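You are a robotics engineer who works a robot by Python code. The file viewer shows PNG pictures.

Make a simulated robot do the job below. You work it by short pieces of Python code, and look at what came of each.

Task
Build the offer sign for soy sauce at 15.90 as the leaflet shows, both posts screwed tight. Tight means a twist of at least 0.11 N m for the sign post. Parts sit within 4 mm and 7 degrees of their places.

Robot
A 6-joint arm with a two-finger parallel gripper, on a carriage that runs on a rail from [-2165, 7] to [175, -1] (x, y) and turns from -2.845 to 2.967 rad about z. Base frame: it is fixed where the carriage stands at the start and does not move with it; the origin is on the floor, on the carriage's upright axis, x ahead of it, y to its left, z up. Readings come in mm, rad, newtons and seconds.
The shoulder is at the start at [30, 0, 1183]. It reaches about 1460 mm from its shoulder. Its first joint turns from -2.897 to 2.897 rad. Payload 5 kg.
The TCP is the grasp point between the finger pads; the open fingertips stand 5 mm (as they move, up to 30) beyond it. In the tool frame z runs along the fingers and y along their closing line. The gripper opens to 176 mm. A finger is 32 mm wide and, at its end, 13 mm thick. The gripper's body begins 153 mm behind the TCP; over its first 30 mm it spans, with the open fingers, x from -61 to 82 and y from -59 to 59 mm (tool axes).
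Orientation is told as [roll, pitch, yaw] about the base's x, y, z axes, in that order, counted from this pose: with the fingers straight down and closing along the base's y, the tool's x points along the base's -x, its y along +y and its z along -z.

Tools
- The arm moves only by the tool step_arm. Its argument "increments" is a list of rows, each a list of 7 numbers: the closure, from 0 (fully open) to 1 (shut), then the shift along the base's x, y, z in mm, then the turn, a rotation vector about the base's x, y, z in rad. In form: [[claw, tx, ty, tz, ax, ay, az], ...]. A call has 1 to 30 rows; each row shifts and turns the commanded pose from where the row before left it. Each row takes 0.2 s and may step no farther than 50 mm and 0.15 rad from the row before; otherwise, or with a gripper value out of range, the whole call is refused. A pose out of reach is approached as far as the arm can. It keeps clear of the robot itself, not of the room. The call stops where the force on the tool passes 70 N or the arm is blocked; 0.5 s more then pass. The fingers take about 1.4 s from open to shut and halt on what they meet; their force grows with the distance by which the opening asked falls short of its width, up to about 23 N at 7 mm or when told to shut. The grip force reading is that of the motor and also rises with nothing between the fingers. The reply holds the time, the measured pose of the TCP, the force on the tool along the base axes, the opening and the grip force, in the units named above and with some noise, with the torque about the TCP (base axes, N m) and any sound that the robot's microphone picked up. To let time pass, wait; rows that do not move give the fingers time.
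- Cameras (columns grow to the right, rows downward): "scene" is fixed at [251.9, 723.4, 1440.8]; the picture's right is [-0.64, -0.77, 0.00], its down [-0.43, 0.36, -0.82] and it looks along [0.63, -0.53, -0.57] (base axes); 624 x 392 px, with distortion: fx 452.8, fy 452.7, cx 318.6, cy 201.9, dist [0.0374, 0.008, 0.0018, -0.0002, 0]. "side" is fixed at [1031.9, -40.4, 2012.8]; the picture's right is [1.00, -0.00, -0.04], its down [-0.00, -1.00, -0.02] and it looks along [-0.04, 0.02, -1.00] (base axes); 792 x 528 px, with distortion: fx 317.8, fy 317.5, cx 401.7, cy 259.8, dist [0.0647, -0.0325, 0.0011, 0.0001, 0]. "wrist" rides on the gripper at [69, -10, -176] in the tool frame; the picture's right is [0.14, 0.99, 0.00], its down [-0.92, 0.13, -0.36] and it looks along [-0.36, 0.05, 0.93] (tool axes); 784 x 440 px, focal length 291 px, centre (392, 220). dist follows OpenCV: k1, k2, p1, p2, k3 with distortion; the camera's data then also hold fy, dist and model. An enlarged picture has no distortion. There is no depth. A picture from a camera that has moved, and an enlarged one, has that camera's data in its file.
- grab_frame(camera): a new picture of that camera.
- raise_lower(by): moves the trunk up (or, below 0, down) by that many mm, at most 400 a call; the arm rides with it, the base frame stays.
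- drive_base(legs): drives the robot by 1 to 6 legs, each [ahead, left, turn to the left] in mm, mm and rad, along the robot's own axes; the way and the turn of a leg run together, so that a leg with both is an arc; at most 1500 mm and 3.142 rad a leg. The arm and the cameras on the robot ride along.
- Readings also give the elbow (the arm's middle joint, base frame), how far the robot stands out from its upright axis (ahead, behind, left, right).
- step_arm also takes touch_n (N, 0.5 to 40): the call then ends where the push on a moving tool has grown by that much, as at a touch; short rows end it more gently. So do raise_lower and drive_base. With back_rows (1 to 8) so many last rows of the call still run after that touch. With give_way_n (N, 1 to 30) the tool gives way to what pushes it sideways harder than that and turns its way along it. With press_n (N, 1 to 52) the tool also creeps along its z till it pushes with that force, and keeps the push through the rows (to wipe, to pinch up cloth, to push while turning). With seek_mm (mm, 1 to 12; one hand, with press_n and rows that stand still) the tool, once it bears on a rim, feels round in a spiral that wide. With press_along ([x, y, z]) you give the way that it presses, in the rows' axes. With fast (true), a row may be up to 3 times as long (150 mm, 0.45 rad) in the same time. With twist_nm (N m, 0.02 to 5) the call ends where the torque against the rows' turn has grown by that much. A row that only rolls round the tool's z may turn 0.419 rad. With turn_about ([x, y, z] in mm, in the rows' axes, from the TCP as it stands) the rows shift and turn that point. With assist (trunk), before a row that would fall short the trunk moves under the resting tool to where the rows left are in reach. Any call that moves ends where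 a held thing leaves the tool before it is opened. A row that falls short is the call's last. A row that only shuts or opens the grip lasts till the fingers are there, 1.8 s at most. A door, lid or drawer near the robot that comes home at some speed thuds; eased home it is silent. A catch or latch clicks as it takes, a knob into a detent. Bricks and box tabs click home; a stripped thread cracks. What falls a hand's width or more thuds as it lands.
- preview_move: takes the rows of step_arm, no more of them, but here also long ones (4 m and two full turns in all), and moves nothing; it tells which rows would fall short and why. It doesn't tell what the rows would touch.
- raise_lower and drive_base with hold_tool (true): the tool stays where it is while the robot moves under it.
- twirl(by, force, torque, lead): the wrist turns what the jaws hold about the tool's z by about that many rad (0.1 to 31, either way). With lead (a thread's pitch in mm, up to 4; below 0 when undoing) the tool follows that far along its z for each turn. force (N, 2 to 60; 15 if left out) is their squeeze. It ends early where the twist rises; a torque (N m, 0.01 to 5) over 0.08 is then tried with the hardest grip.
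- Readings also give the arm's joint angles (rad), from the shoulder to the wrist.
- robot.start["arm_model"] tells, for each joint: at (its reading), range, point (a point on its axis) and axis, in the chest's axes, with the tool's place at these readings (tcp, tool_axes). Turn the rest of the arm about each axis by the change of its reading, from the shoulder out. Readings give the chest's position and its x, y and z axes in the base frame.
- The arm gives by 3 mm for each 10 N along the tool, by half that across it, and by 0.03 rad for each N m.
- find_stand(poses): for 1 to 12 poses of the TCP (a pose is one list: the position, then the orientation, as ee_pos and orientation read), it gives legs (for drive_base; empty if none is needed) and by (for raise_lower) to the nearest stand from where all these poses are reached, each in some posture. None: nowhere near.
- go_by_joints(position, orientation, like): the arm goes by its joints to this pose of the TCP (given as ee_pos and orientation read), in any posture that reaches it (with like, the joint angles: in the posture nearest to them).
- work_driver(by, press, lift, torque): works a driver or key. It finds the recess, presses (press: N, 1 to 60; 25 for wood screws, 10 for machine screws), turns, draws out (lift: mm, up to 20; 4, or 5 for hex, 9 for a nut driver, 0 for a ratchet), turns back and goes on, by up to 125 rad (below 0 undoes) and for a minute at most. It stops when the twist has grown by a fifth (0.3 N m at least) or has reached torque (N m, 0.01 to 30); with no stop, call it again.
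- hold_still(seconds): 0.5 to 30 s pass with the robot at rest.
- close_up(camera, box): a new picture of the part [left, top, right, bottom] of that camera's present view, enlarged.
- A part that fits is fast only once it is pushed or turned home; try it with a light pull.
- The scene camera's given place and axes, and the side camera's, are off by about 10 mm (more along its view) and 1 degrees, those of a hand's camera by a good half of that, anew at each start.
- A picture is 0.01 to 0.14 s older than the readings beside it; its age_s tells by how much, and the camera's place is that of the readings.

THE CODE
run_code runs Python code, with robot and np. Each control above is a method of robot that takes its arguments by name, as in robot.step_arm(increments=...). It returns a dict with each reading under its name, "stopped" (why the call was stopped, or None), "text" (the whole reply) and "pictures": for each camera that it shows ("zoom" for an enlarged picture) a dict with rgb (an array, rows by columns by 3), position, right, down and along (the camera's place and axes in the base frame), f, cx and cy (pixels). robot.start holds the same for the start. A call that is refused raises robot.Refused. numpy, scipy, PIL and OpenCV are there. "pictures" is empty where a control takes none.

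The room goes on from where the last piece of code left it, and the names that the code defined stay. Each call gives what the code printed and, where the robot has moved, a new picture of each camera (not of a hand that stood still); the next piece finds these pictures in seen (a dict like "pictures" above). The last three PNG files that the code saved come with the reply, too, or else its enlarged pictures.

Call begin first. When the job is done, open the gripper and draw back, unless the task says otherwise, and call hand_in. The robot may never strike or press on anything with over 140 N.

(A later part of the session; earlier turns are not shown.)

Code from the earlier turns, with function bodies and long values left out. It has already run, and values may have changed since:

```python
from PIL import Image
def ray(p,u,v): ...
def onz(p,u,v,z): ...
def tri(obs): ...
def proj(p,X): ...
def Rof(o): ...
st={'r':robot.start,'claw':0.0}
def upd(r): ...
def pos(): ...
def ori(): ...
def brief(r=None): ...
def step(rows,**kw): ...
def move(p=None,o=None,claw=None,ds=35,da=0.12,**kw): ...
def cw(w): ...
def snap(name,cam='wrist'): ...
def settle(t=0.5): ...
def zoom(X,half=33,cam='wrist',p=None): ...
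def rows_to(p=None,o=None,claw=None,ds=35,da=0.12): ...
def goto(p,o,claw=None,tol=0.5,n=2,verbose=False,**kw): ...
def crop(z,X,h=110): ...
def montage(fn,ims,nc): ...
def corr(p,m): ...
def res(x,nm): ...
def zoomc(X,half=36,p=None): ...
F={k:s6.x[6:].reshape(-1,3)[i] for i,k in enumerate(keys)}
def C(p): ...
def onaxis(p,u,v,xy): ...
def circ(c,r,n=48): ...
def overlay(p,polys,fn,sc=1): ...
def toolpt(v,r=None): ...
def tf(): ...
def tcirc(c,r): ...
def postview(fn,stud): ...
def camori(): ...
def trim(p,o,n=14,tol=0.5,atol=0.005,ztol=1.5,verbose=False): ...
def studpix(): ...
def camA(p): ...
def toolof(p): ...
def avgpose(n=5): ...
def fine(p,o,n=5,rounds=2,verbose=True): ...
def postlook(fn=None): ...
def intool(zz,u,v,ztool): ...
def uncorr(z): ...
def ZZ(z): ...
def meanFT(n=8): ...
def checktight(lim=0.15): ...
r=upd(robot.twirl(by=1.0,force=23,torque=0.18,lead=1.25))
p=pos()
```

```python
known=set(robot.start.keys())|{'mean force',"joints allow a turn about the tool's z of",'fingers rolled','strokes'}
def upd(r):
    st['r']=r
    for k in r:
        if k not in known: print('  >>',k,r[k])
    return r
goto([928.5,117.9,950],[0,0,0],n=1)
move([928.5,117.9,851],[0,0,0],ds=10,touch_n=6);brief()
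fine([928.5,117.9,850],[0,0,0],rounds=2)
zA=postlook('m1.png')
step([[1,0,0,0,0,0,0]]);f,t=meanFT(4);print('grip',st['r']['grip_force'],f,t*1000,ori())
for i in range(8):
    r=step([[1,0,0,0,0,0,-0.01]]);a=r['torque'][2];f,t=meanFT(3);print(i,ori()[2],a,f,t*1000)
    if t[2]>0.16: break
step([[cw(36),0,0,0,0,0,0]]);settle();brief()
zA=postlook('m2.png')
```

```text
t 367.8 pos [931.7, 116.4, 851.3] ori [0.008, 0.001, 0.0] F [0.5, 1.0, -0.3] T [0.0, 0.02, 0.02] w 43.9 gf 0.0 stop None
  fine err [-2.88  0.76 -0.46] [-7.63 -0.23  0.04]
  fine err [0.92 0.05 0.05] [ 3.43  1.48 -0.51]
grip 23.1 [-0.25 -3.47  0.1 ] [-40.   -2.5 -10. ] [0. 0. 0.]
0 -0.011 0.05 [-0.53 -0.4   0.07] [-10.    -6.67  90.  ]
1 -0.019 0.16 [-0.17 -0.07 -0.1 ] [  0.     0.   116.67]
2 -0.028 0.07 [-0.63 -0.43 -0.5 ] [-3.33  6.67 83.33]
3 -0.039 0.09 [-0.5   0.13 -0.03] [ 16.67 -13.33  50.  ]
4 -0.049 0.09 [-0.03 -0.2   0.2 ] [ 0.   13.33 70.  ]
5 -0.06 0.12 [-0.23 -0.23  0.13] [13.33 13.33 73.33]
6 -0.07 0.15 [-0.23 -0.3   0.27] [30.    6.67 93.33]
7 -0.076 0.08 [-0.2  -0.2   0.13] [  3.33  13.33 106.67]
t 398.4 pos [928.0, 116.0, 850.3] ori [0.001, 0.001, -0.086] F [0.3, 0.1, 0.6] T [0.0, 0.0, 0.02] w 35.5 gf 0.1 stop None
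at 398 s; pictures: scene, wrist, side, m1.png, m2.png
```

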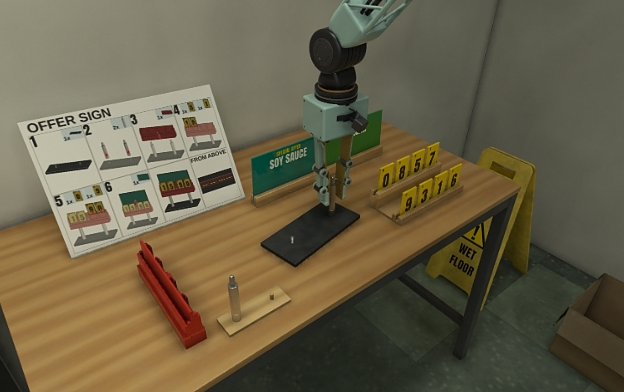

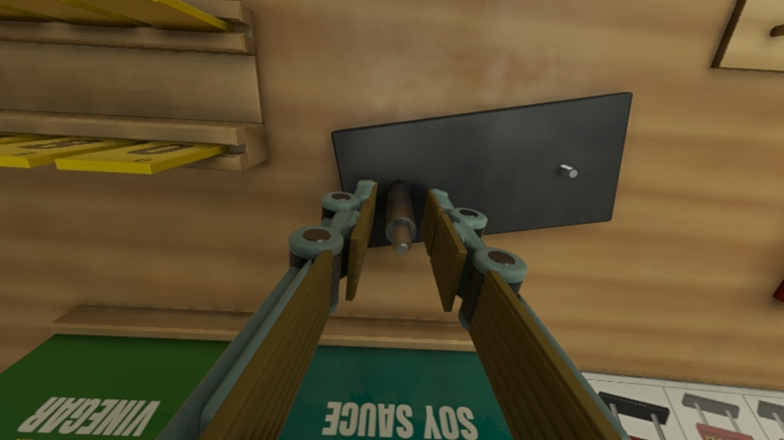

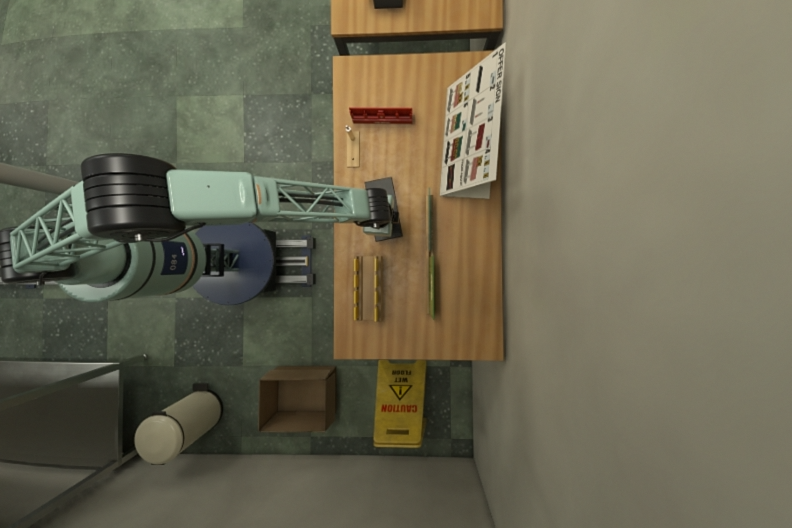

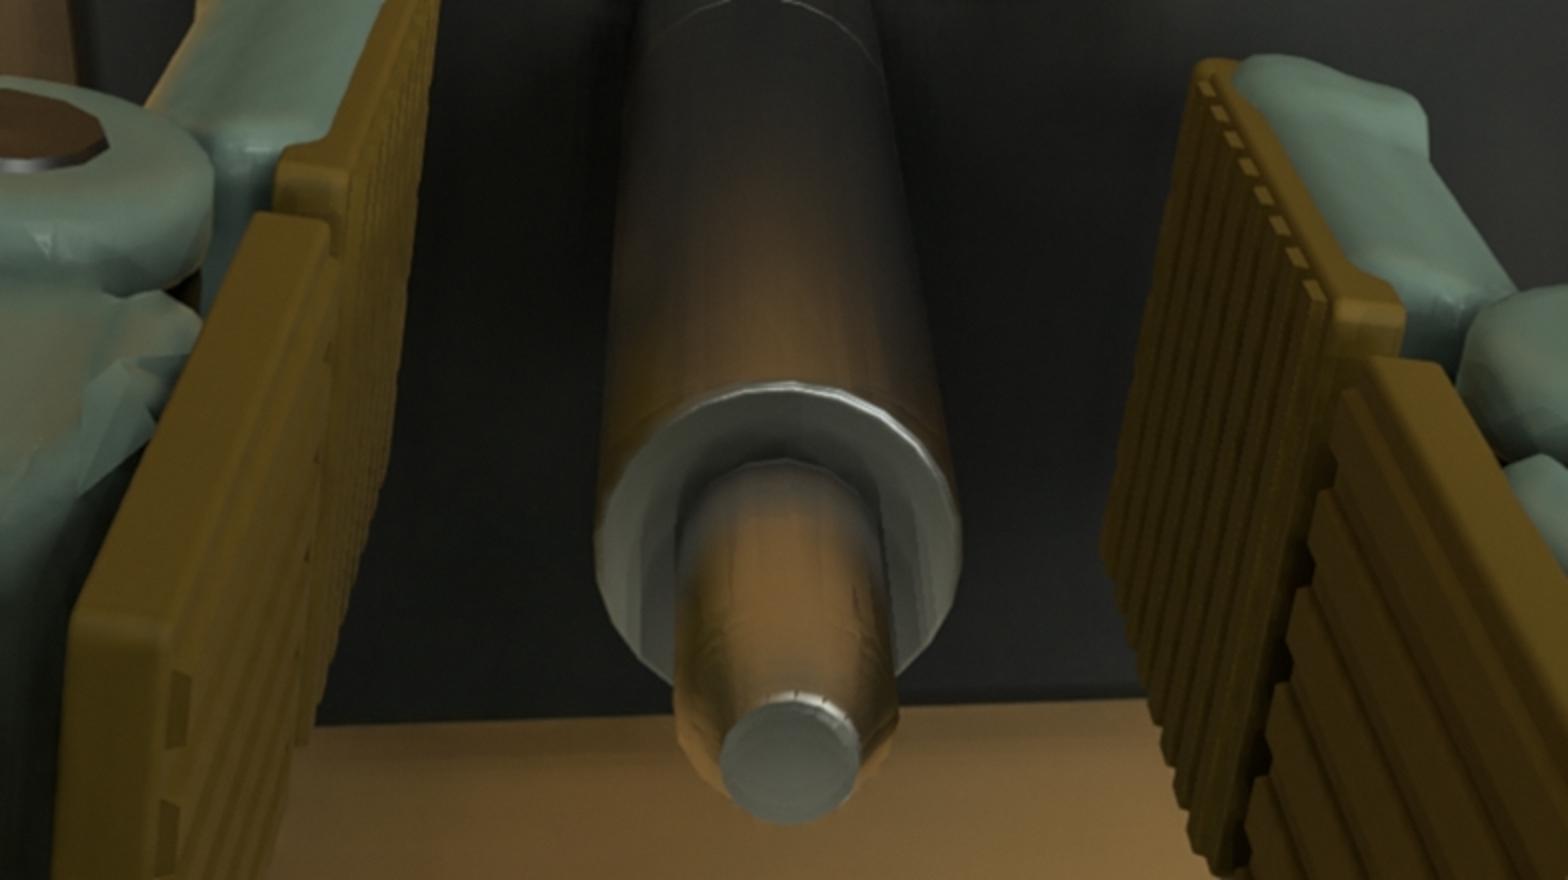

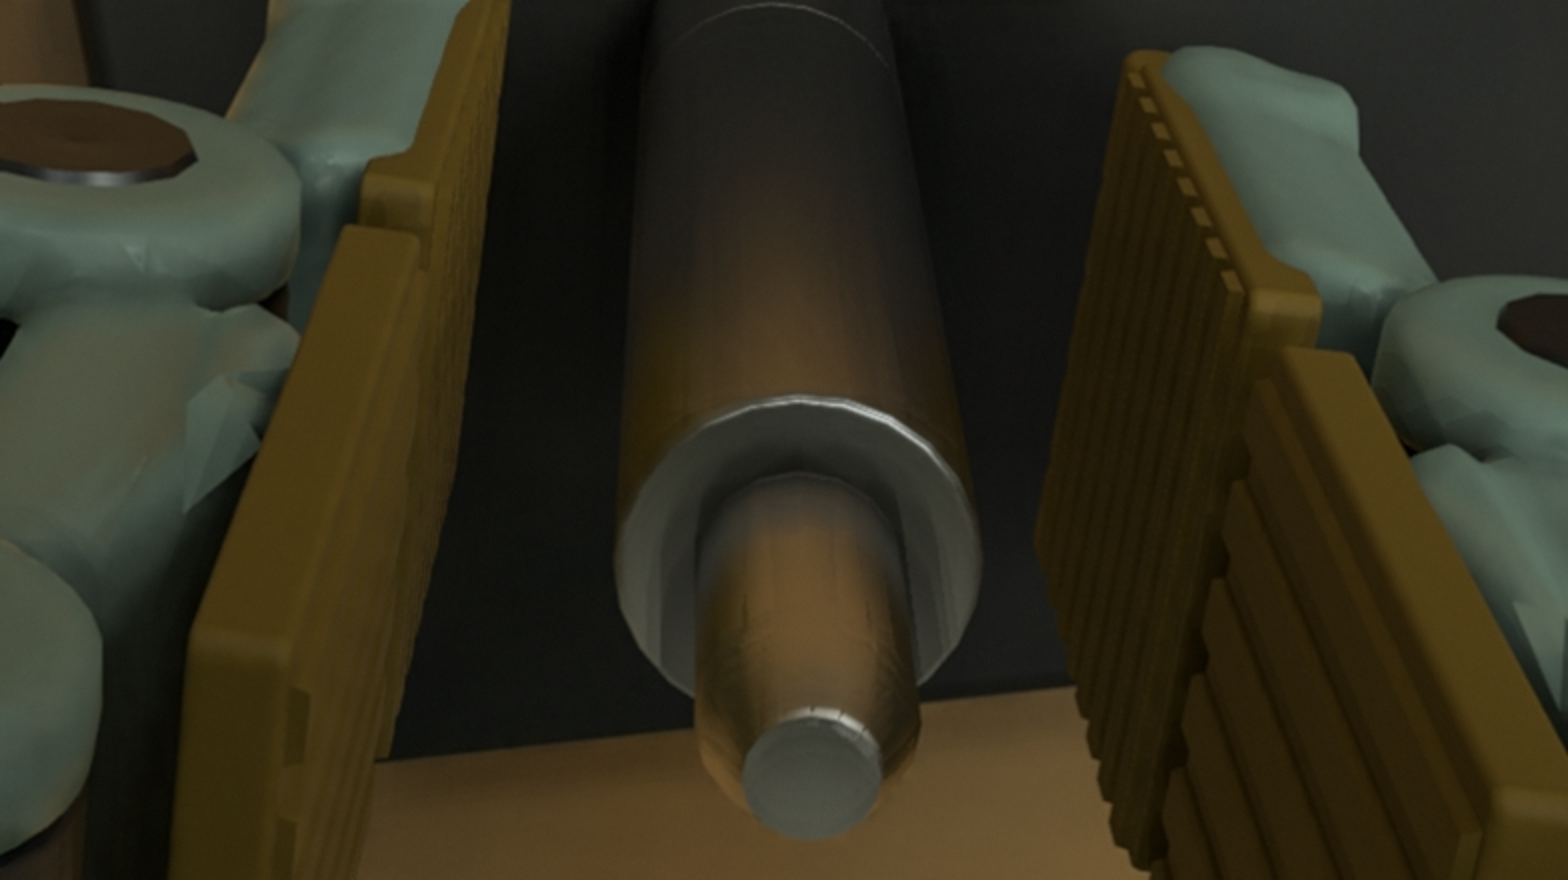

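```python
for th in (0.03,0.05):
    r=step([[cw(36),0,0,0,0,0,0.03]]*12,twist_nm=th);print('free',th,r['stopped'],ori()[2])
for th in (0.14,0.17,0.20):
    step([[1,0,0,0,0,0,0]]);settle();y0=ori()[2]
    r=step([[1,0,0,0,0,0,-0.025]]*8,twist_nm=th);print(th,r['stopped'],ori()[2]-y0,r['torque'],r['contact_force'])
    step([[cw(30),0,0,0,0,0,0]]);settle()
zA=postlook('m2.png')
zs=robot.close_up(camera='scene',box=[255,180,375,275])['pictures']['zoom']
Image.fromarray(zs['rgb']).save('m3.png')
```

```text
free 0.03 None 0.28
free 0.05 None 0.64
  >> stopped in row 3 the torque grew by the amount asked; the commanded pose is now the measured one
0.14 stopped in row 3: the torque grew by the amount asked; the commanded pose is now the measured one -0.02100000000000002 [0.01, 0.04, -0.08] [0.1, -0.4, 0.2]
  >> stopped in row 3 the torque grew by the amount asked; the commanded pose is now the measured one
0.17 stopped in row 3: the torque grew by the amount asked; the commanded pose is now the measured one -0.030000000000000027 [0.02, -0.02, -0.11] [1.4, -0.5, 0.6]
0.2 None -0.18999999999999995 [-0.01, 0.0, 0.12] [-1.1, 0.4, 0.5]
at 416 s; pictures: scene, wrist, side, m2.png, m3.png
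```

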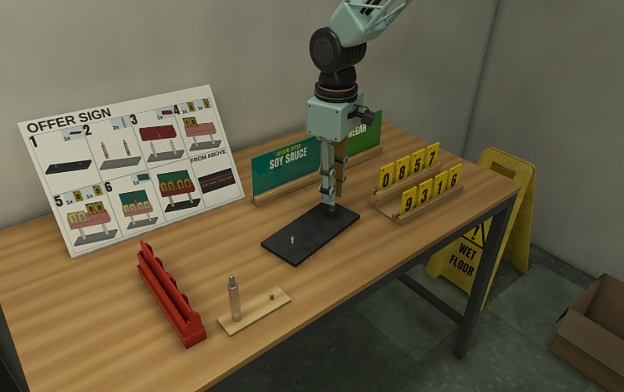

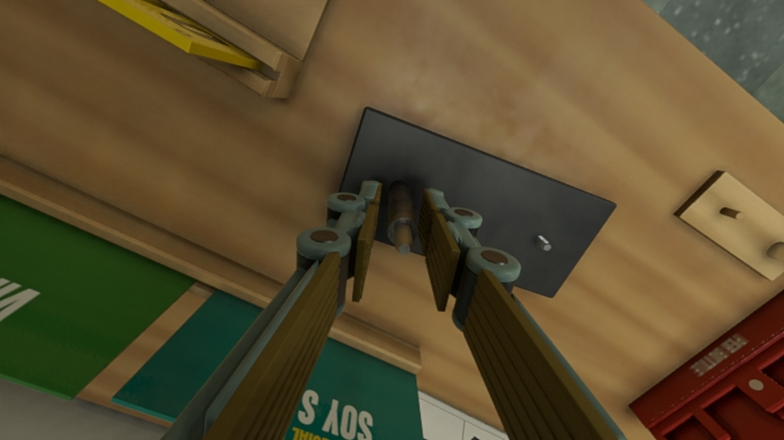

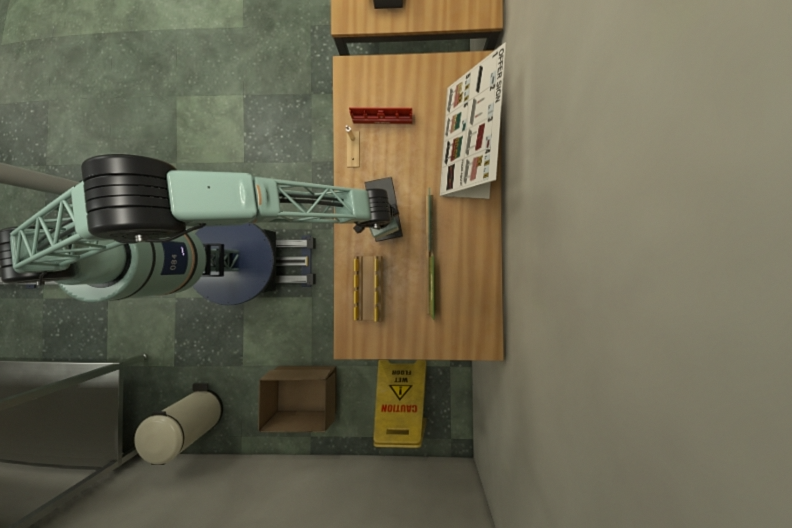

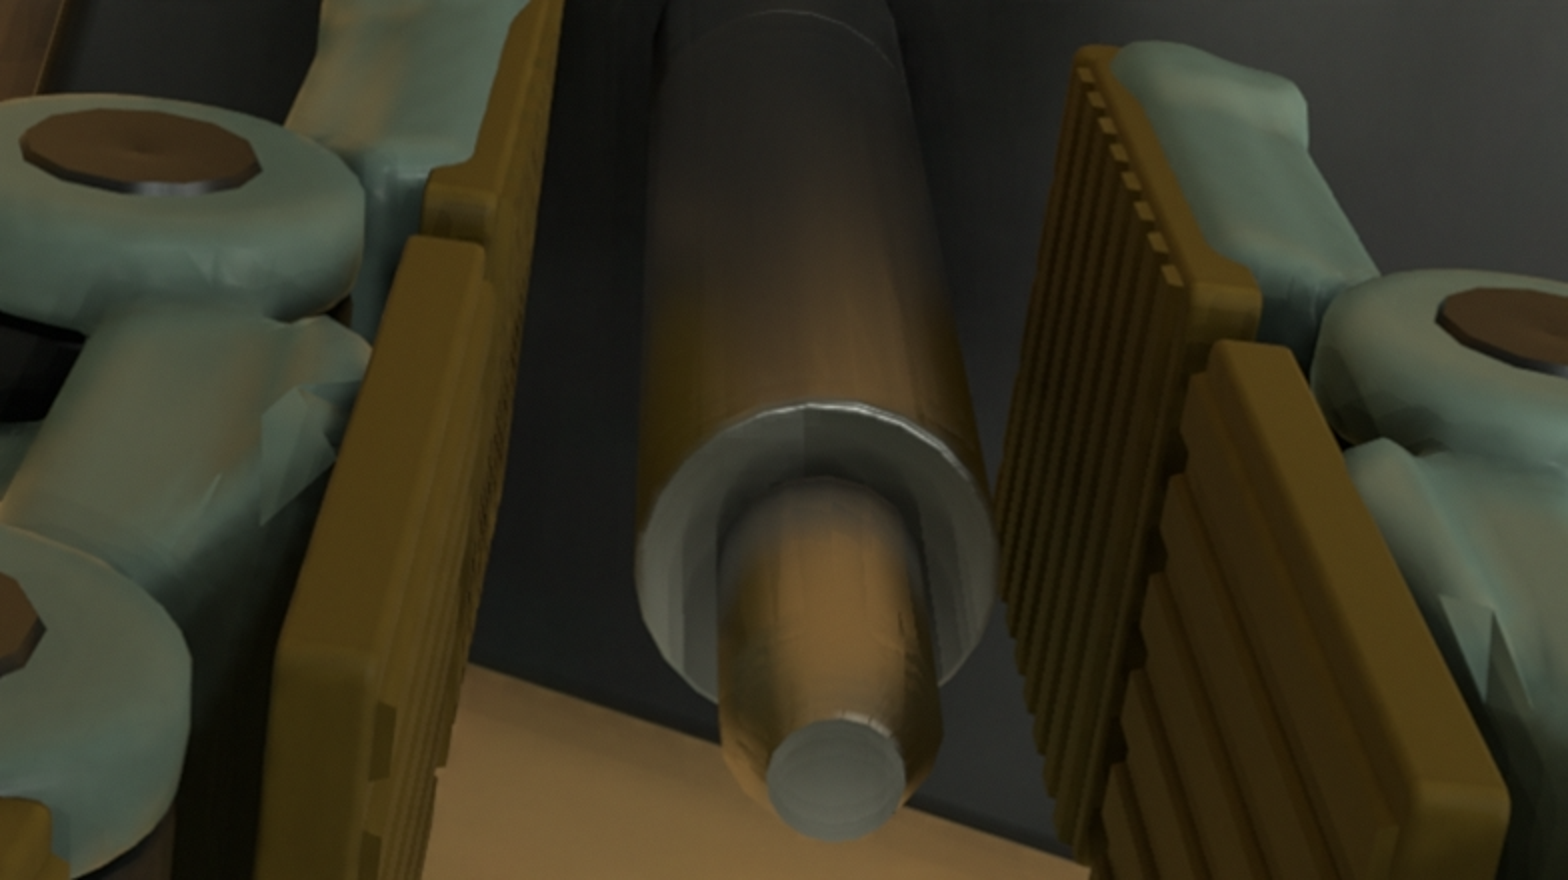

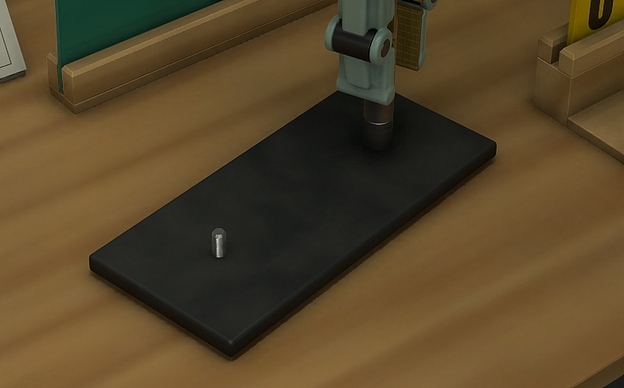

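```python
def upd(r):
    st['r']=r
    for k in r:
        if k not in known and not k.startswith('stopped'): print('  >>',k,r[k])
    return r
step([[cw(44),0,0,0,0,0,0]])
p=pos();move([p[0],p[1],945],None,ds=20);settle()
x,y=F['pA'][:2]
goto([x,y,945],[0,0,1.57],n=1)
goto([x,y,918],[0,0,1.57],n=0)
fine([x,y,918],[0,0,1.57],rounds=1)
r=move([x,y,848],None,ds=10,touch_n=6);brief()
fine([x,y,848],[0,0,1.57],rounds=1)
zA=postlook('m1.png')
```

```text
fine err [-1.57  0.6   0.45] [ 2.52 -1.11  0.09]
t 433.4 pos [795.8, 468.5, 846.5] ori [0.003, 0.003, 1.57] F [0.2, -0.6, 0.3] T [-0.03, -0.01, -0.01] w 43.5 gf 0.1 stop None
  fine err [-0.22 -1.01  1.69] [ 2.38 -0.88  0.57]
at 439 s; pictures: scene, wrist, side, m1.png
```

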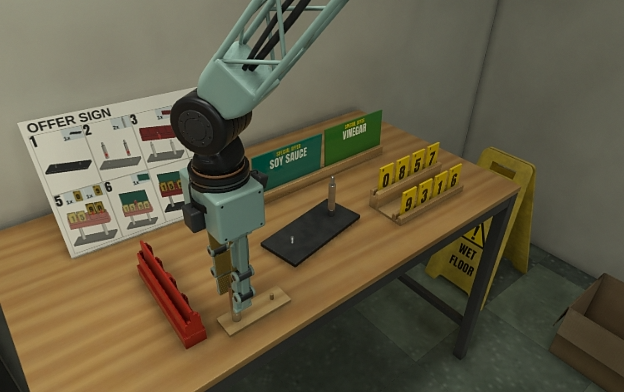

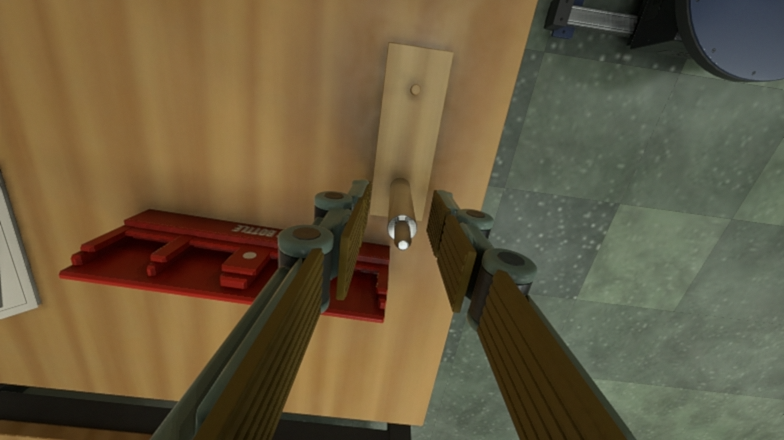

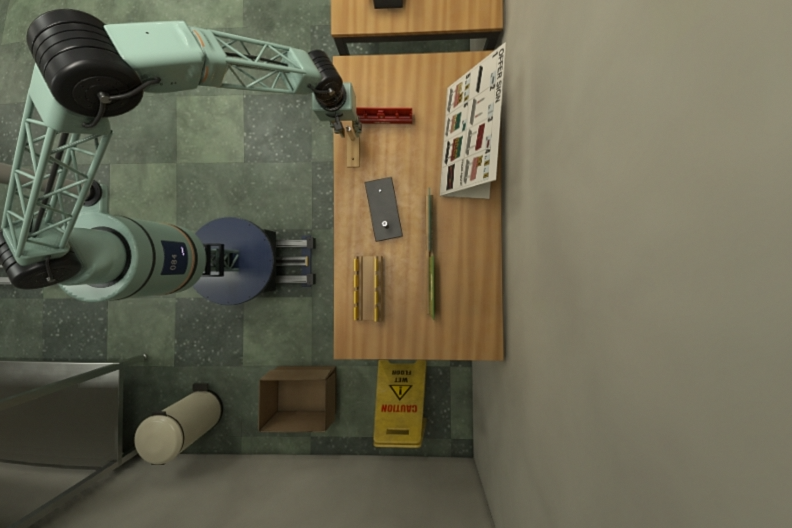

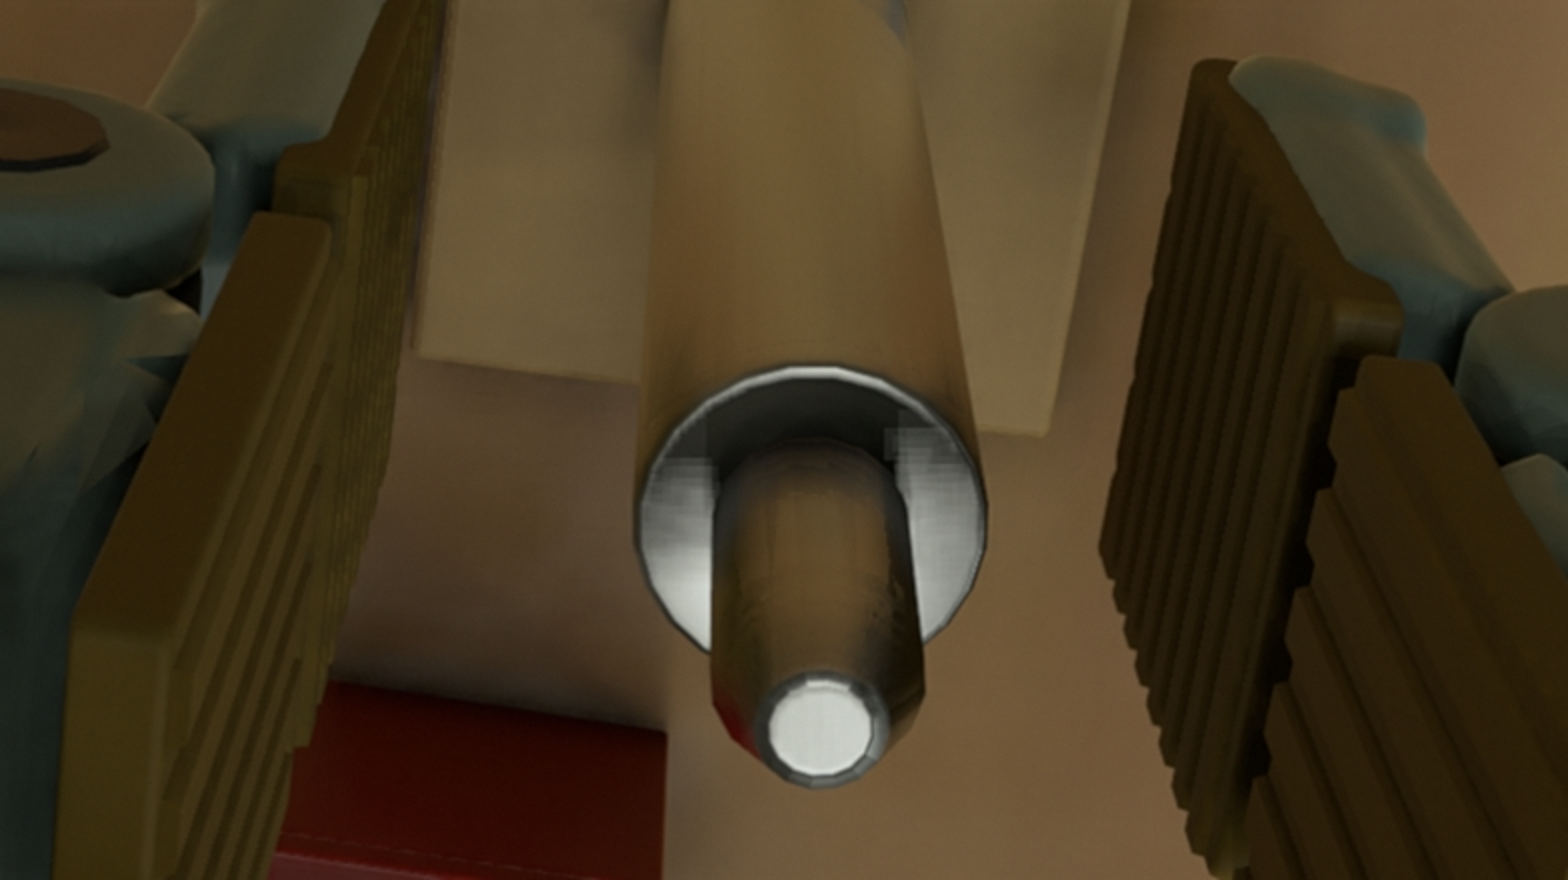

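```python
print(intool(zA,821/2,731/2,-32),intool(zA,810/2,526/2,-10))
step([[cw(28),-1.0,0,0,0,0,0]]);settle();step([[1,0,0,0,0,0,0]]);settle();brief()
r=step([[1,0,0,3,0,0,0]]*4,touch_n=10);brief()
if not r['stopped']:
    r=step([[1,0,0,8,0,0,0]]*8,touch_n=10);settle();brief()
zH=postlook('m1.png')
sv=[]
for P in ([880,330,925],[903,310,895],[945,260,895],[862,250,895]):
    goto(P,[0,0,1.57],n=0)
    sv.append(C(zoomc(F['sL'],36)))
montage('m2.png',[crop(z,F['sL'],125) for z in sv],4)
```

```text
[  0.28  -0.11 -32.  ] [  0.44   0.   -10.  ]
t 441.2 pos [795.8, 467.2, 848.8] ori [-0.004, -0.005, 1.567] F [0.0, 0.4, -0.1] T [0.0, 0.04, -0.02] w 17.9 gf 22.4 stop None
t 442.4 pos [795.9, 467.4, 860.2] ori [-0.007, -0.003, 1.567] F [-0.2, 0.4, -0.6] T [0.01, 0.0, -0.03] w 17.9 gf 22.8 stop None
t 445.9 pos [794.7, 468.1, 925.1] ori [-0.006, -0.004, 1.569] F [-0.1, 0.9, -1.0] T [-0.03, 0.02, -0.01] w 17.9 gf 22.2 stop None
at 452 s; pictures: scene, wrist, side, m1.png, m2.png
```

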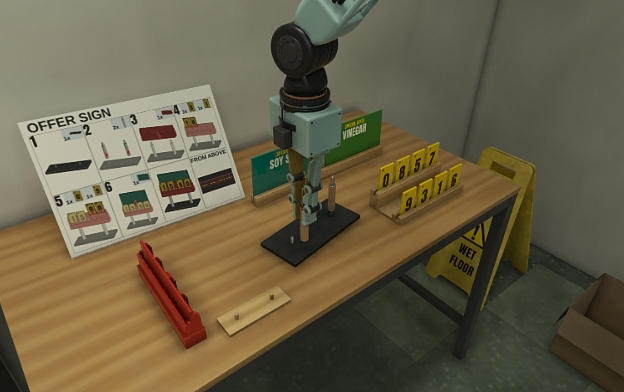

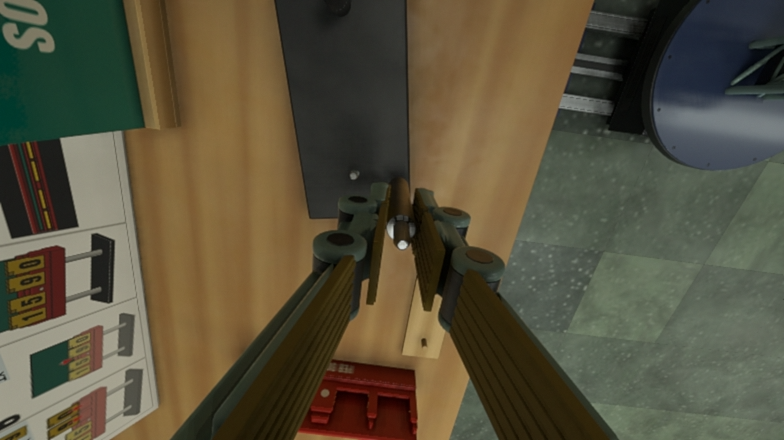

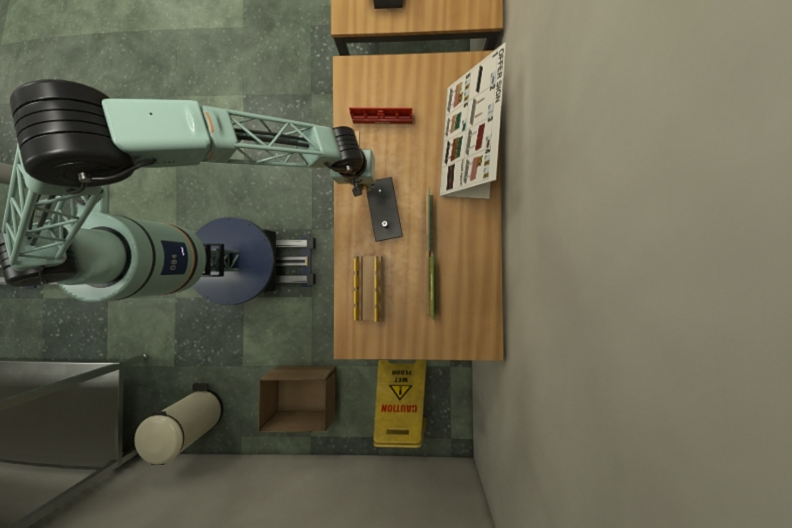

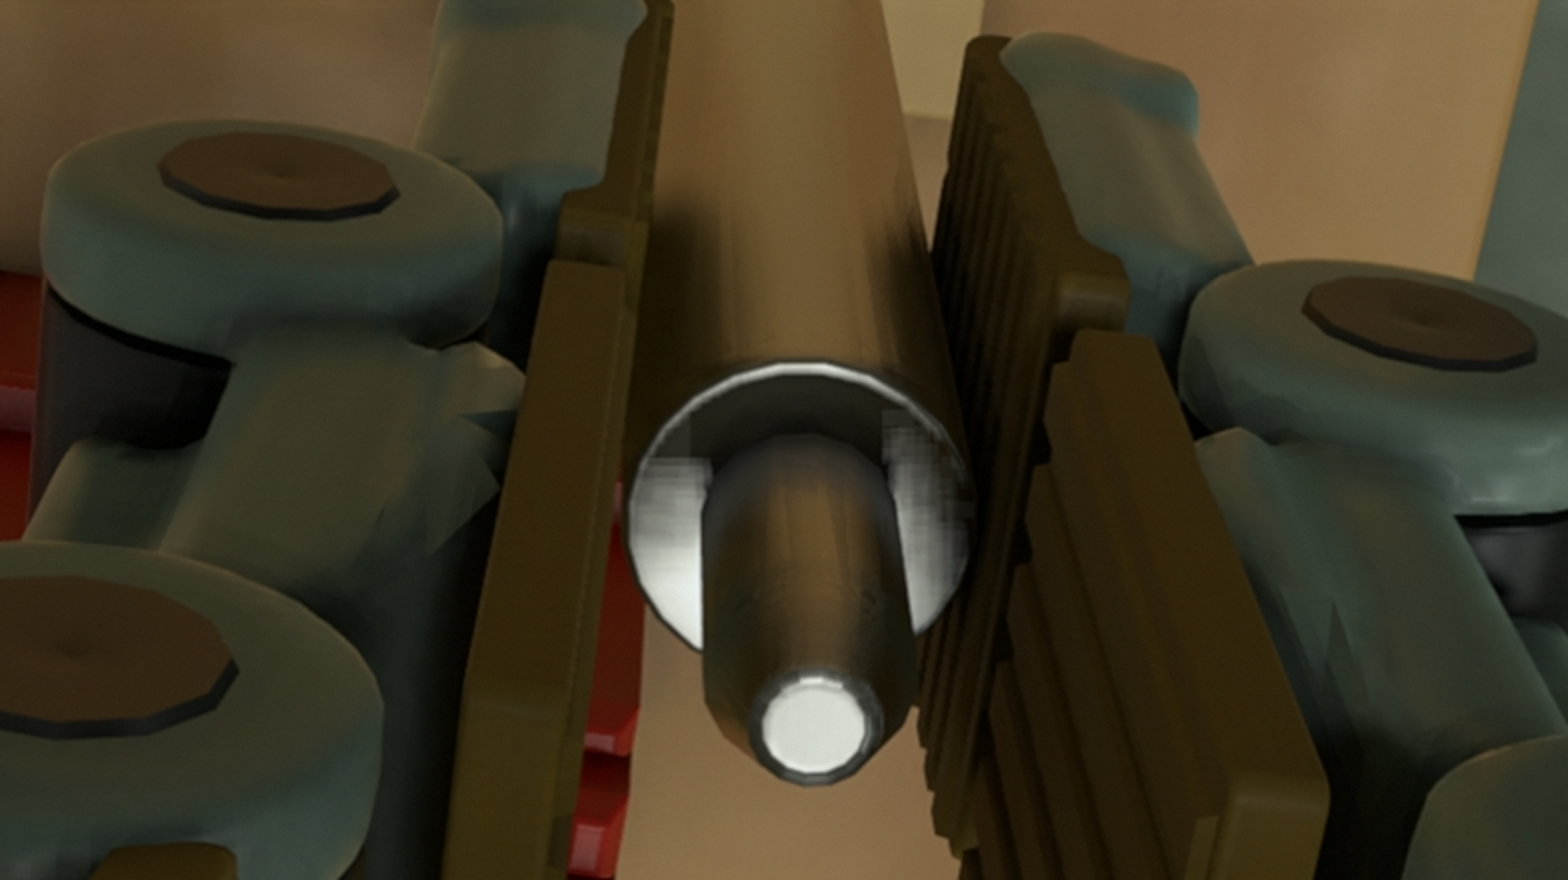

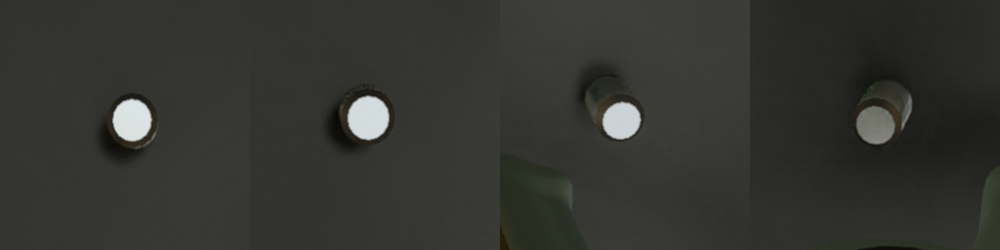

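```python
ps=[]
for z,(u,v) in zip(sv,[(132,120),(368,118),(622,121),(875,125)]):
    c=proj(z,F['sL']).astype(int);ps.append(onz(z,c[0]-125+u%250,c[1]-125+v,789));print(ps[-1])
sL=np.mean(ps,0);print(sL,np.linalg.norm(sL[:2]-[928.3,117.5]))
print(intool(zH,815/2,725/2,-31),intool(zH,799/2,522/2,-9))
goto([*sL[:2],895],[0,0,1.57],n=0)
step([[1,0,0,-6,0,0,0]]*2);settle()
fine([*sL[:2],882],[0,0,1.57]);brief()
r=step([[1,0,0,-1.5,0,0,0]]*18,touch_n=4);brief()
zs=robot.close_up(camera='scene',box=[240,195,344,260])['pictures']['zoom']
Image.fromarray(zs['rgb']).save('m1.png')
if pos()[2]>865:
    r=step([[1,0,0,0,0,0,0]]*3,press_n=7,seek_mm=3);brief()
zs=robot.close_up(camera='scene',box=[240,195,344,260])['pictures']['zoom']
Image.fromarray(zs['rgb']).save('m2.png')
```

```text
[902.76 255.12 789.  ]
[904.94 255.03 789.  ]
[904.37 255.3  789.  ]
[903.79 256.03 789.  ]
[903.97 255.37 789.  ] 140.00050470316918
[  0.06  -0.31 -31.  ] [ 0.18 -0.48 -9.  ]
  fine err [2.31 1.38 0.77] [ 0.1  -0.72  0.6 ]
  fine err [ 0.09  0.1  -0.37] [ 0.14 -0.8   0.45]
t 466.7 pos [904.4, 254.2, 883.0] ori [0.001, 0.0, 1.569] F [0.1, -0.4, -0.1] T [0.0, -0.01, 0.04] w 17.9 gf 22.6 stop None
t 469.0 pos [904.0, 255.2, 870.9] ori [0.001, 0.0, 1.569] F [0.1, -0.7, -0.4] T [-0.02, 0.02, -0.01] w 17.9 gf 22.9 stop stopped in row 9: the force on the tool changed by as much as was asked; the commanded pose now lies on the row's line, as far along as the tool got
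  >> the tool went since the first touch [-1.8, 0.4, -11.0]
t 473.1 pos [903.2, 255.3, 860.6] ori [-0.001, 0.0, 1.57] F [0.6, 0.8, 1.0] T [-0.02, -0.07, 0.0] w 17.9 gf 22.8 stop stopped in row 3: it sank and bears again, or is held from two sides; the commanded pose is now the measured one
at 473 s; pictures: scene, wrist, side, m1.png, m2.png
```

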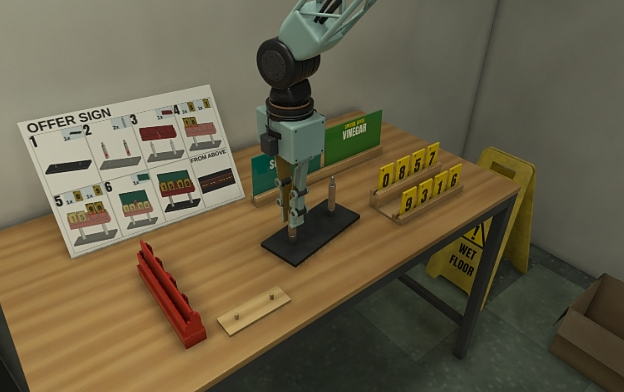

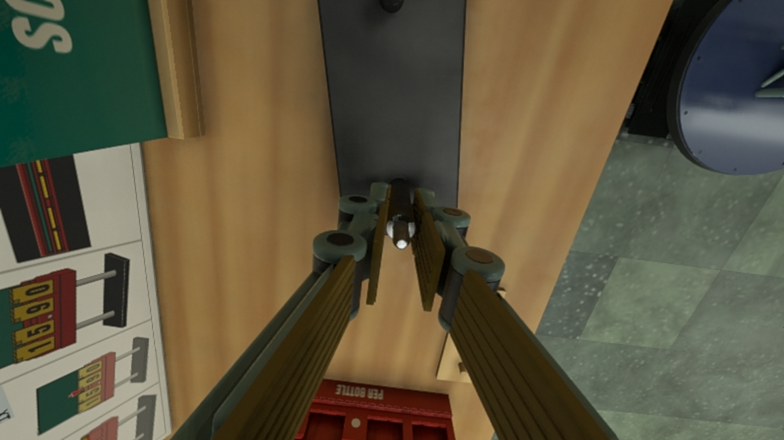

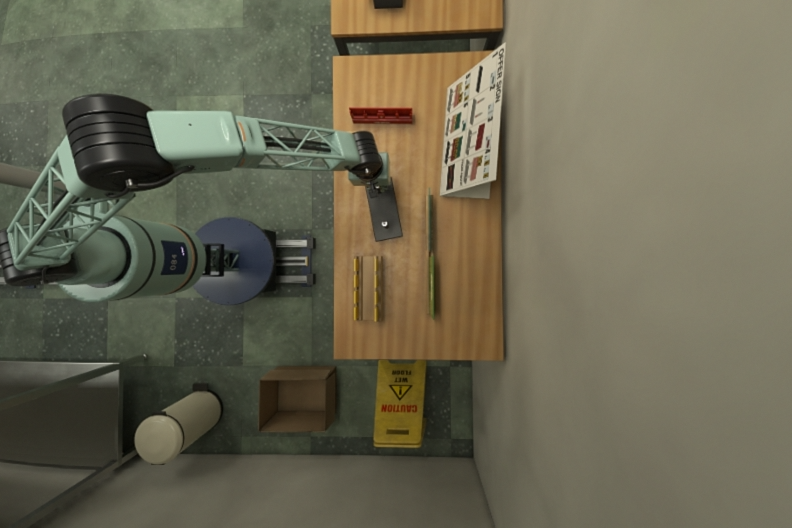

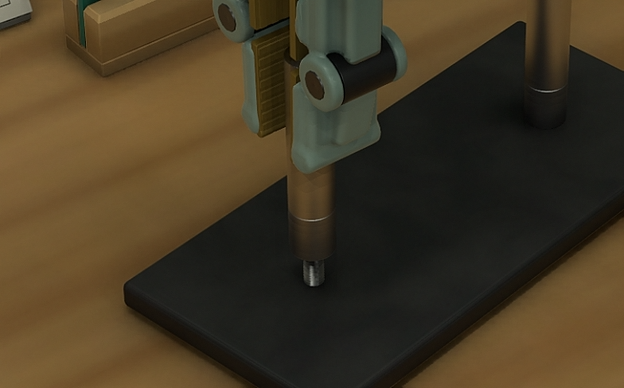

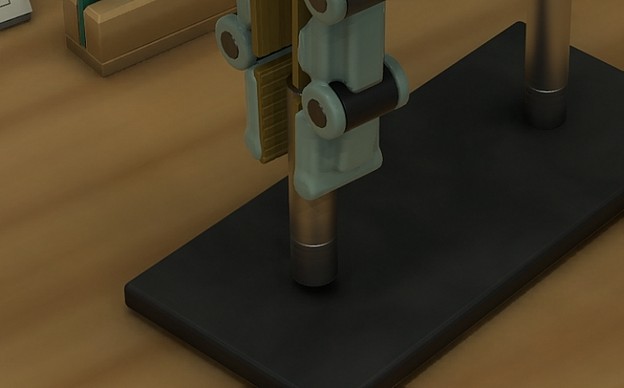

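```python
step([[cw(34),0,0,0,0,0,0]]);settle()
fine([903.0,255.5,856],[0,0,1.57],rounds=2)
zA=postlook('m1.png')
r=upd(robot.twirl(by=31,force=15,torque=0.17,lead=1.25));print(r['text'])
settle();st['claw']=cw(st['r']['gripper_width'])
zs=robot.close_up(camera='scene',box=[240,195,344,260])['pictures']['zoom']
Image.fromarray(zs['rgb']).save('m2.png')
```

```text
fine err [ 0.5  -0.85 -4.31] [0.82 1.26 0.33]
  fine err [-0.89  0.76  0.48] [ 0.95  1.64 -0.6 ]
time_s: 552.3
ee_pos: [902.9, 254.9, 851.2]
orientation: [0.0, -0.005, -2.283]
contact_force: [0.7, 0.8, 0.0]
mean force: [0.01, 0.14, 0.26]
torque: [0.01, 0.0, 0.01]
gripper_width: 27.6
grip_force: 0.1
joint angles: [-0.286, 0.983, 0.0, 1.433, -0.003, 0.731, 2.574]
elbow: [572.5, 158.1, 1503.3]
trunk travel left (down, up): [-150.0, 200.0]
robot x, y, heading: [1.2, -1.5, -0.001]
stands out: [975.0, 2395.0, 352.0, 247.0]
chest position: [0.3, -0.9, 1183.2]
chest axes: [[1.0, 0.0, 0.0], [0.0, 1.0, 0.0], [0.0, 0.0, 1.0]]
fingers rolled: 22.689
strokes: 8
at 553 s; pictures: scene, wrist, side, m1.png, m2.png
```

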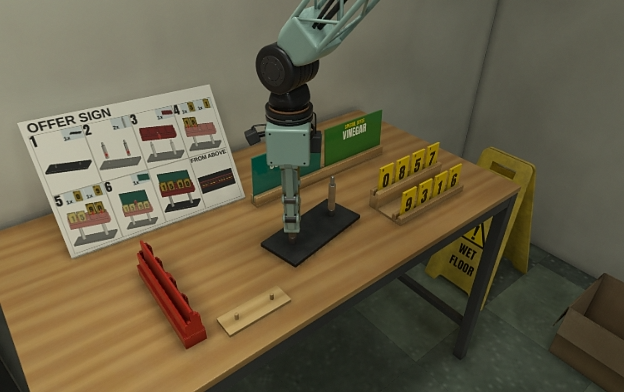

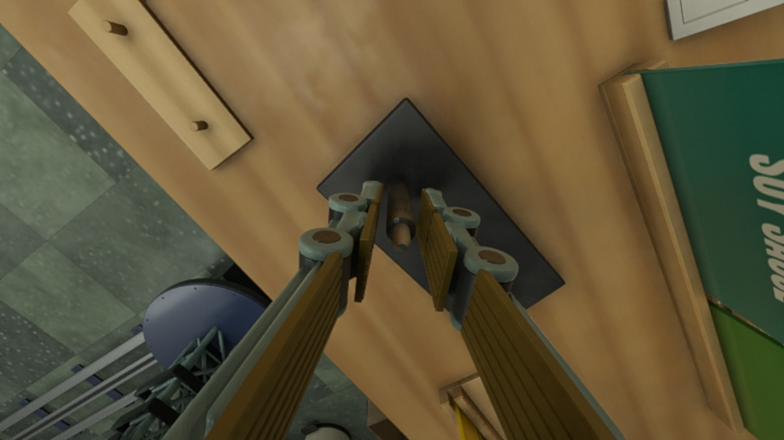

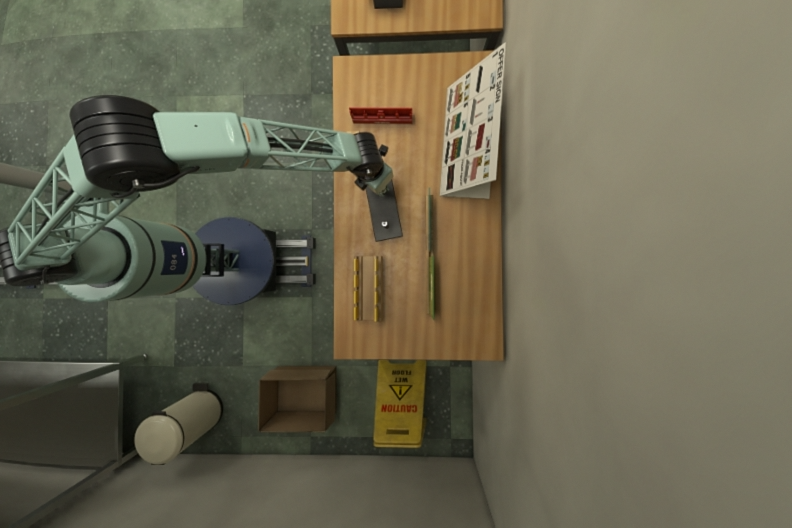

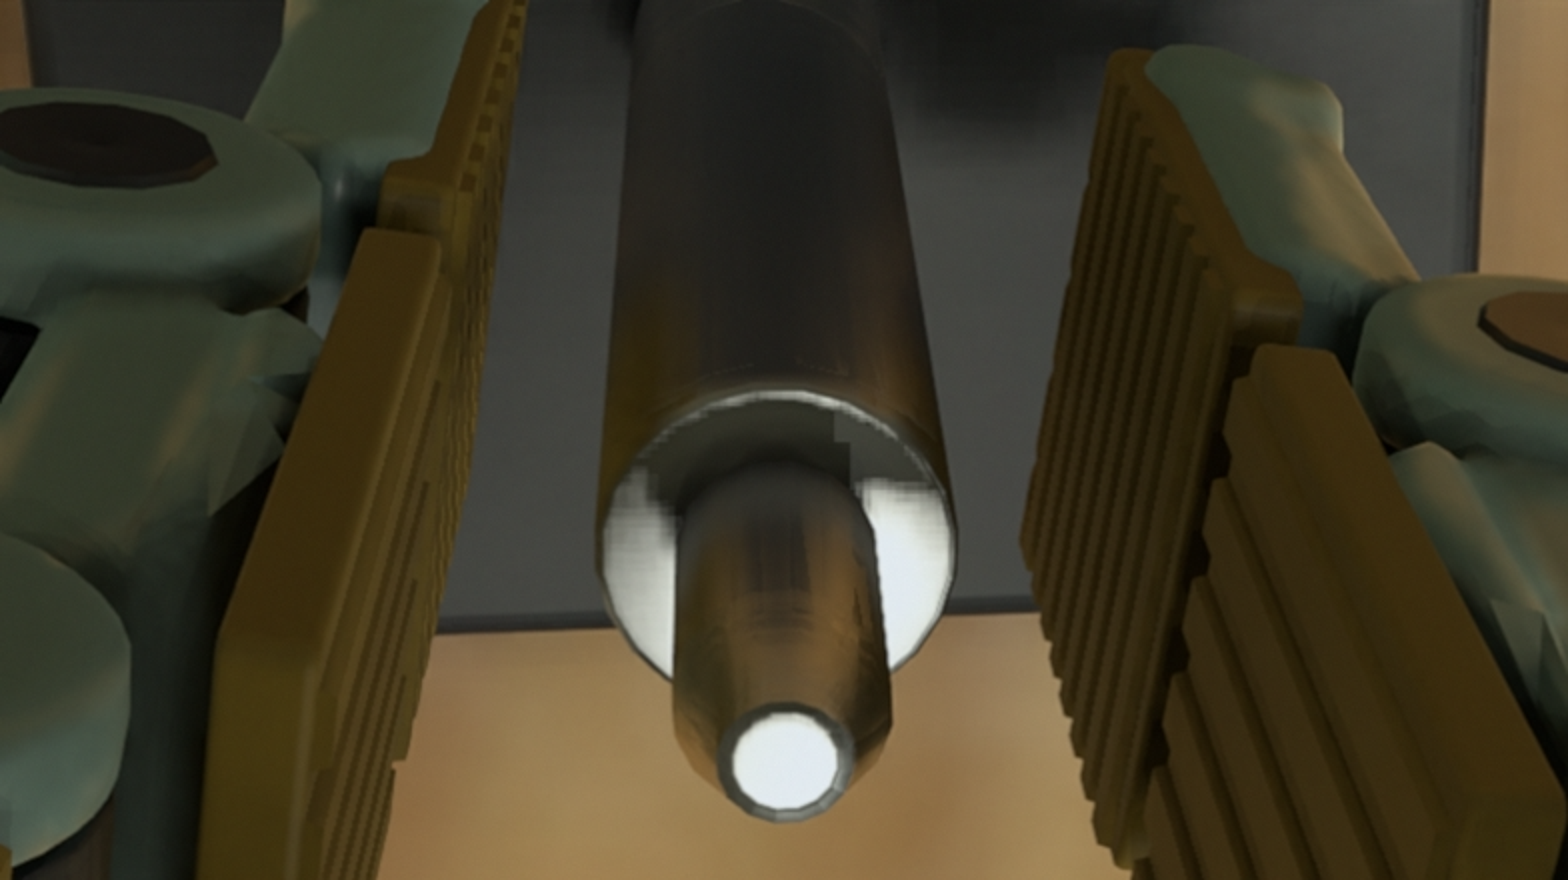

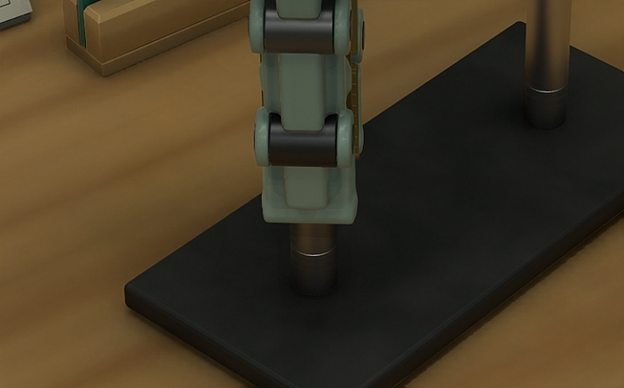

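```python
step([[cw(34),0,0,0,0,0,0]]);move(None,[0,0,1.57]);settle()
fine([903.3,255.3,851.5],[0,0,1.57],rounds=2)
r=upd(robot.twirl(by=9,force=15,torque=0.17,lead=1.25));print(r['text'])
settle();st['claw']=cw(st['r']['gripper_width'])
zs=robot.close_up(camera='scene',box=[240,195,344,260])['pictures']['zoom']
Image.fromarray(zs['rgb']).save('m2.png')
```

```text
fine err [ 0.41 -0.07  0.52] [-2.69  3.08  3.85]
time_s: 581.7
ee_pos: [903.3, 255.8, 849.7]
orientation: [0.001, 0.002, -0.201]
contact_force: [-0.8, -0.3, 0.4]
mean force: [0.11, 0.02, -0.03]
torque: [0.02, -0.02, 0.01]
gripper_width: 27.5
grip_force: 0.1
joint angles: [-0.284, 0.983, 0.0, 1.436, 0.0, 0.724, 0.485]
elbow: [573.4, 157.3, 1503.8]
trunk travel left (down, up): [-150.0, 200.0]
robot x, y, heading: [1.2, -1.5, -0.001]
stands out: [971.0, 2395.0, 352.0, 247.0]
chest position: [0.3, -0.9, 1183.2]
chest axes: [[1.0, 0.0, 0.0], [0.0, 1.0, 0.0], [0.0, 0.0, 1.0]]
fingers rolled: 2.478
strokes: 3
stopped: the twist at the wrist rose to the torque asked for
at 582 s; pictures: scene, wrist, side, m2.png
```

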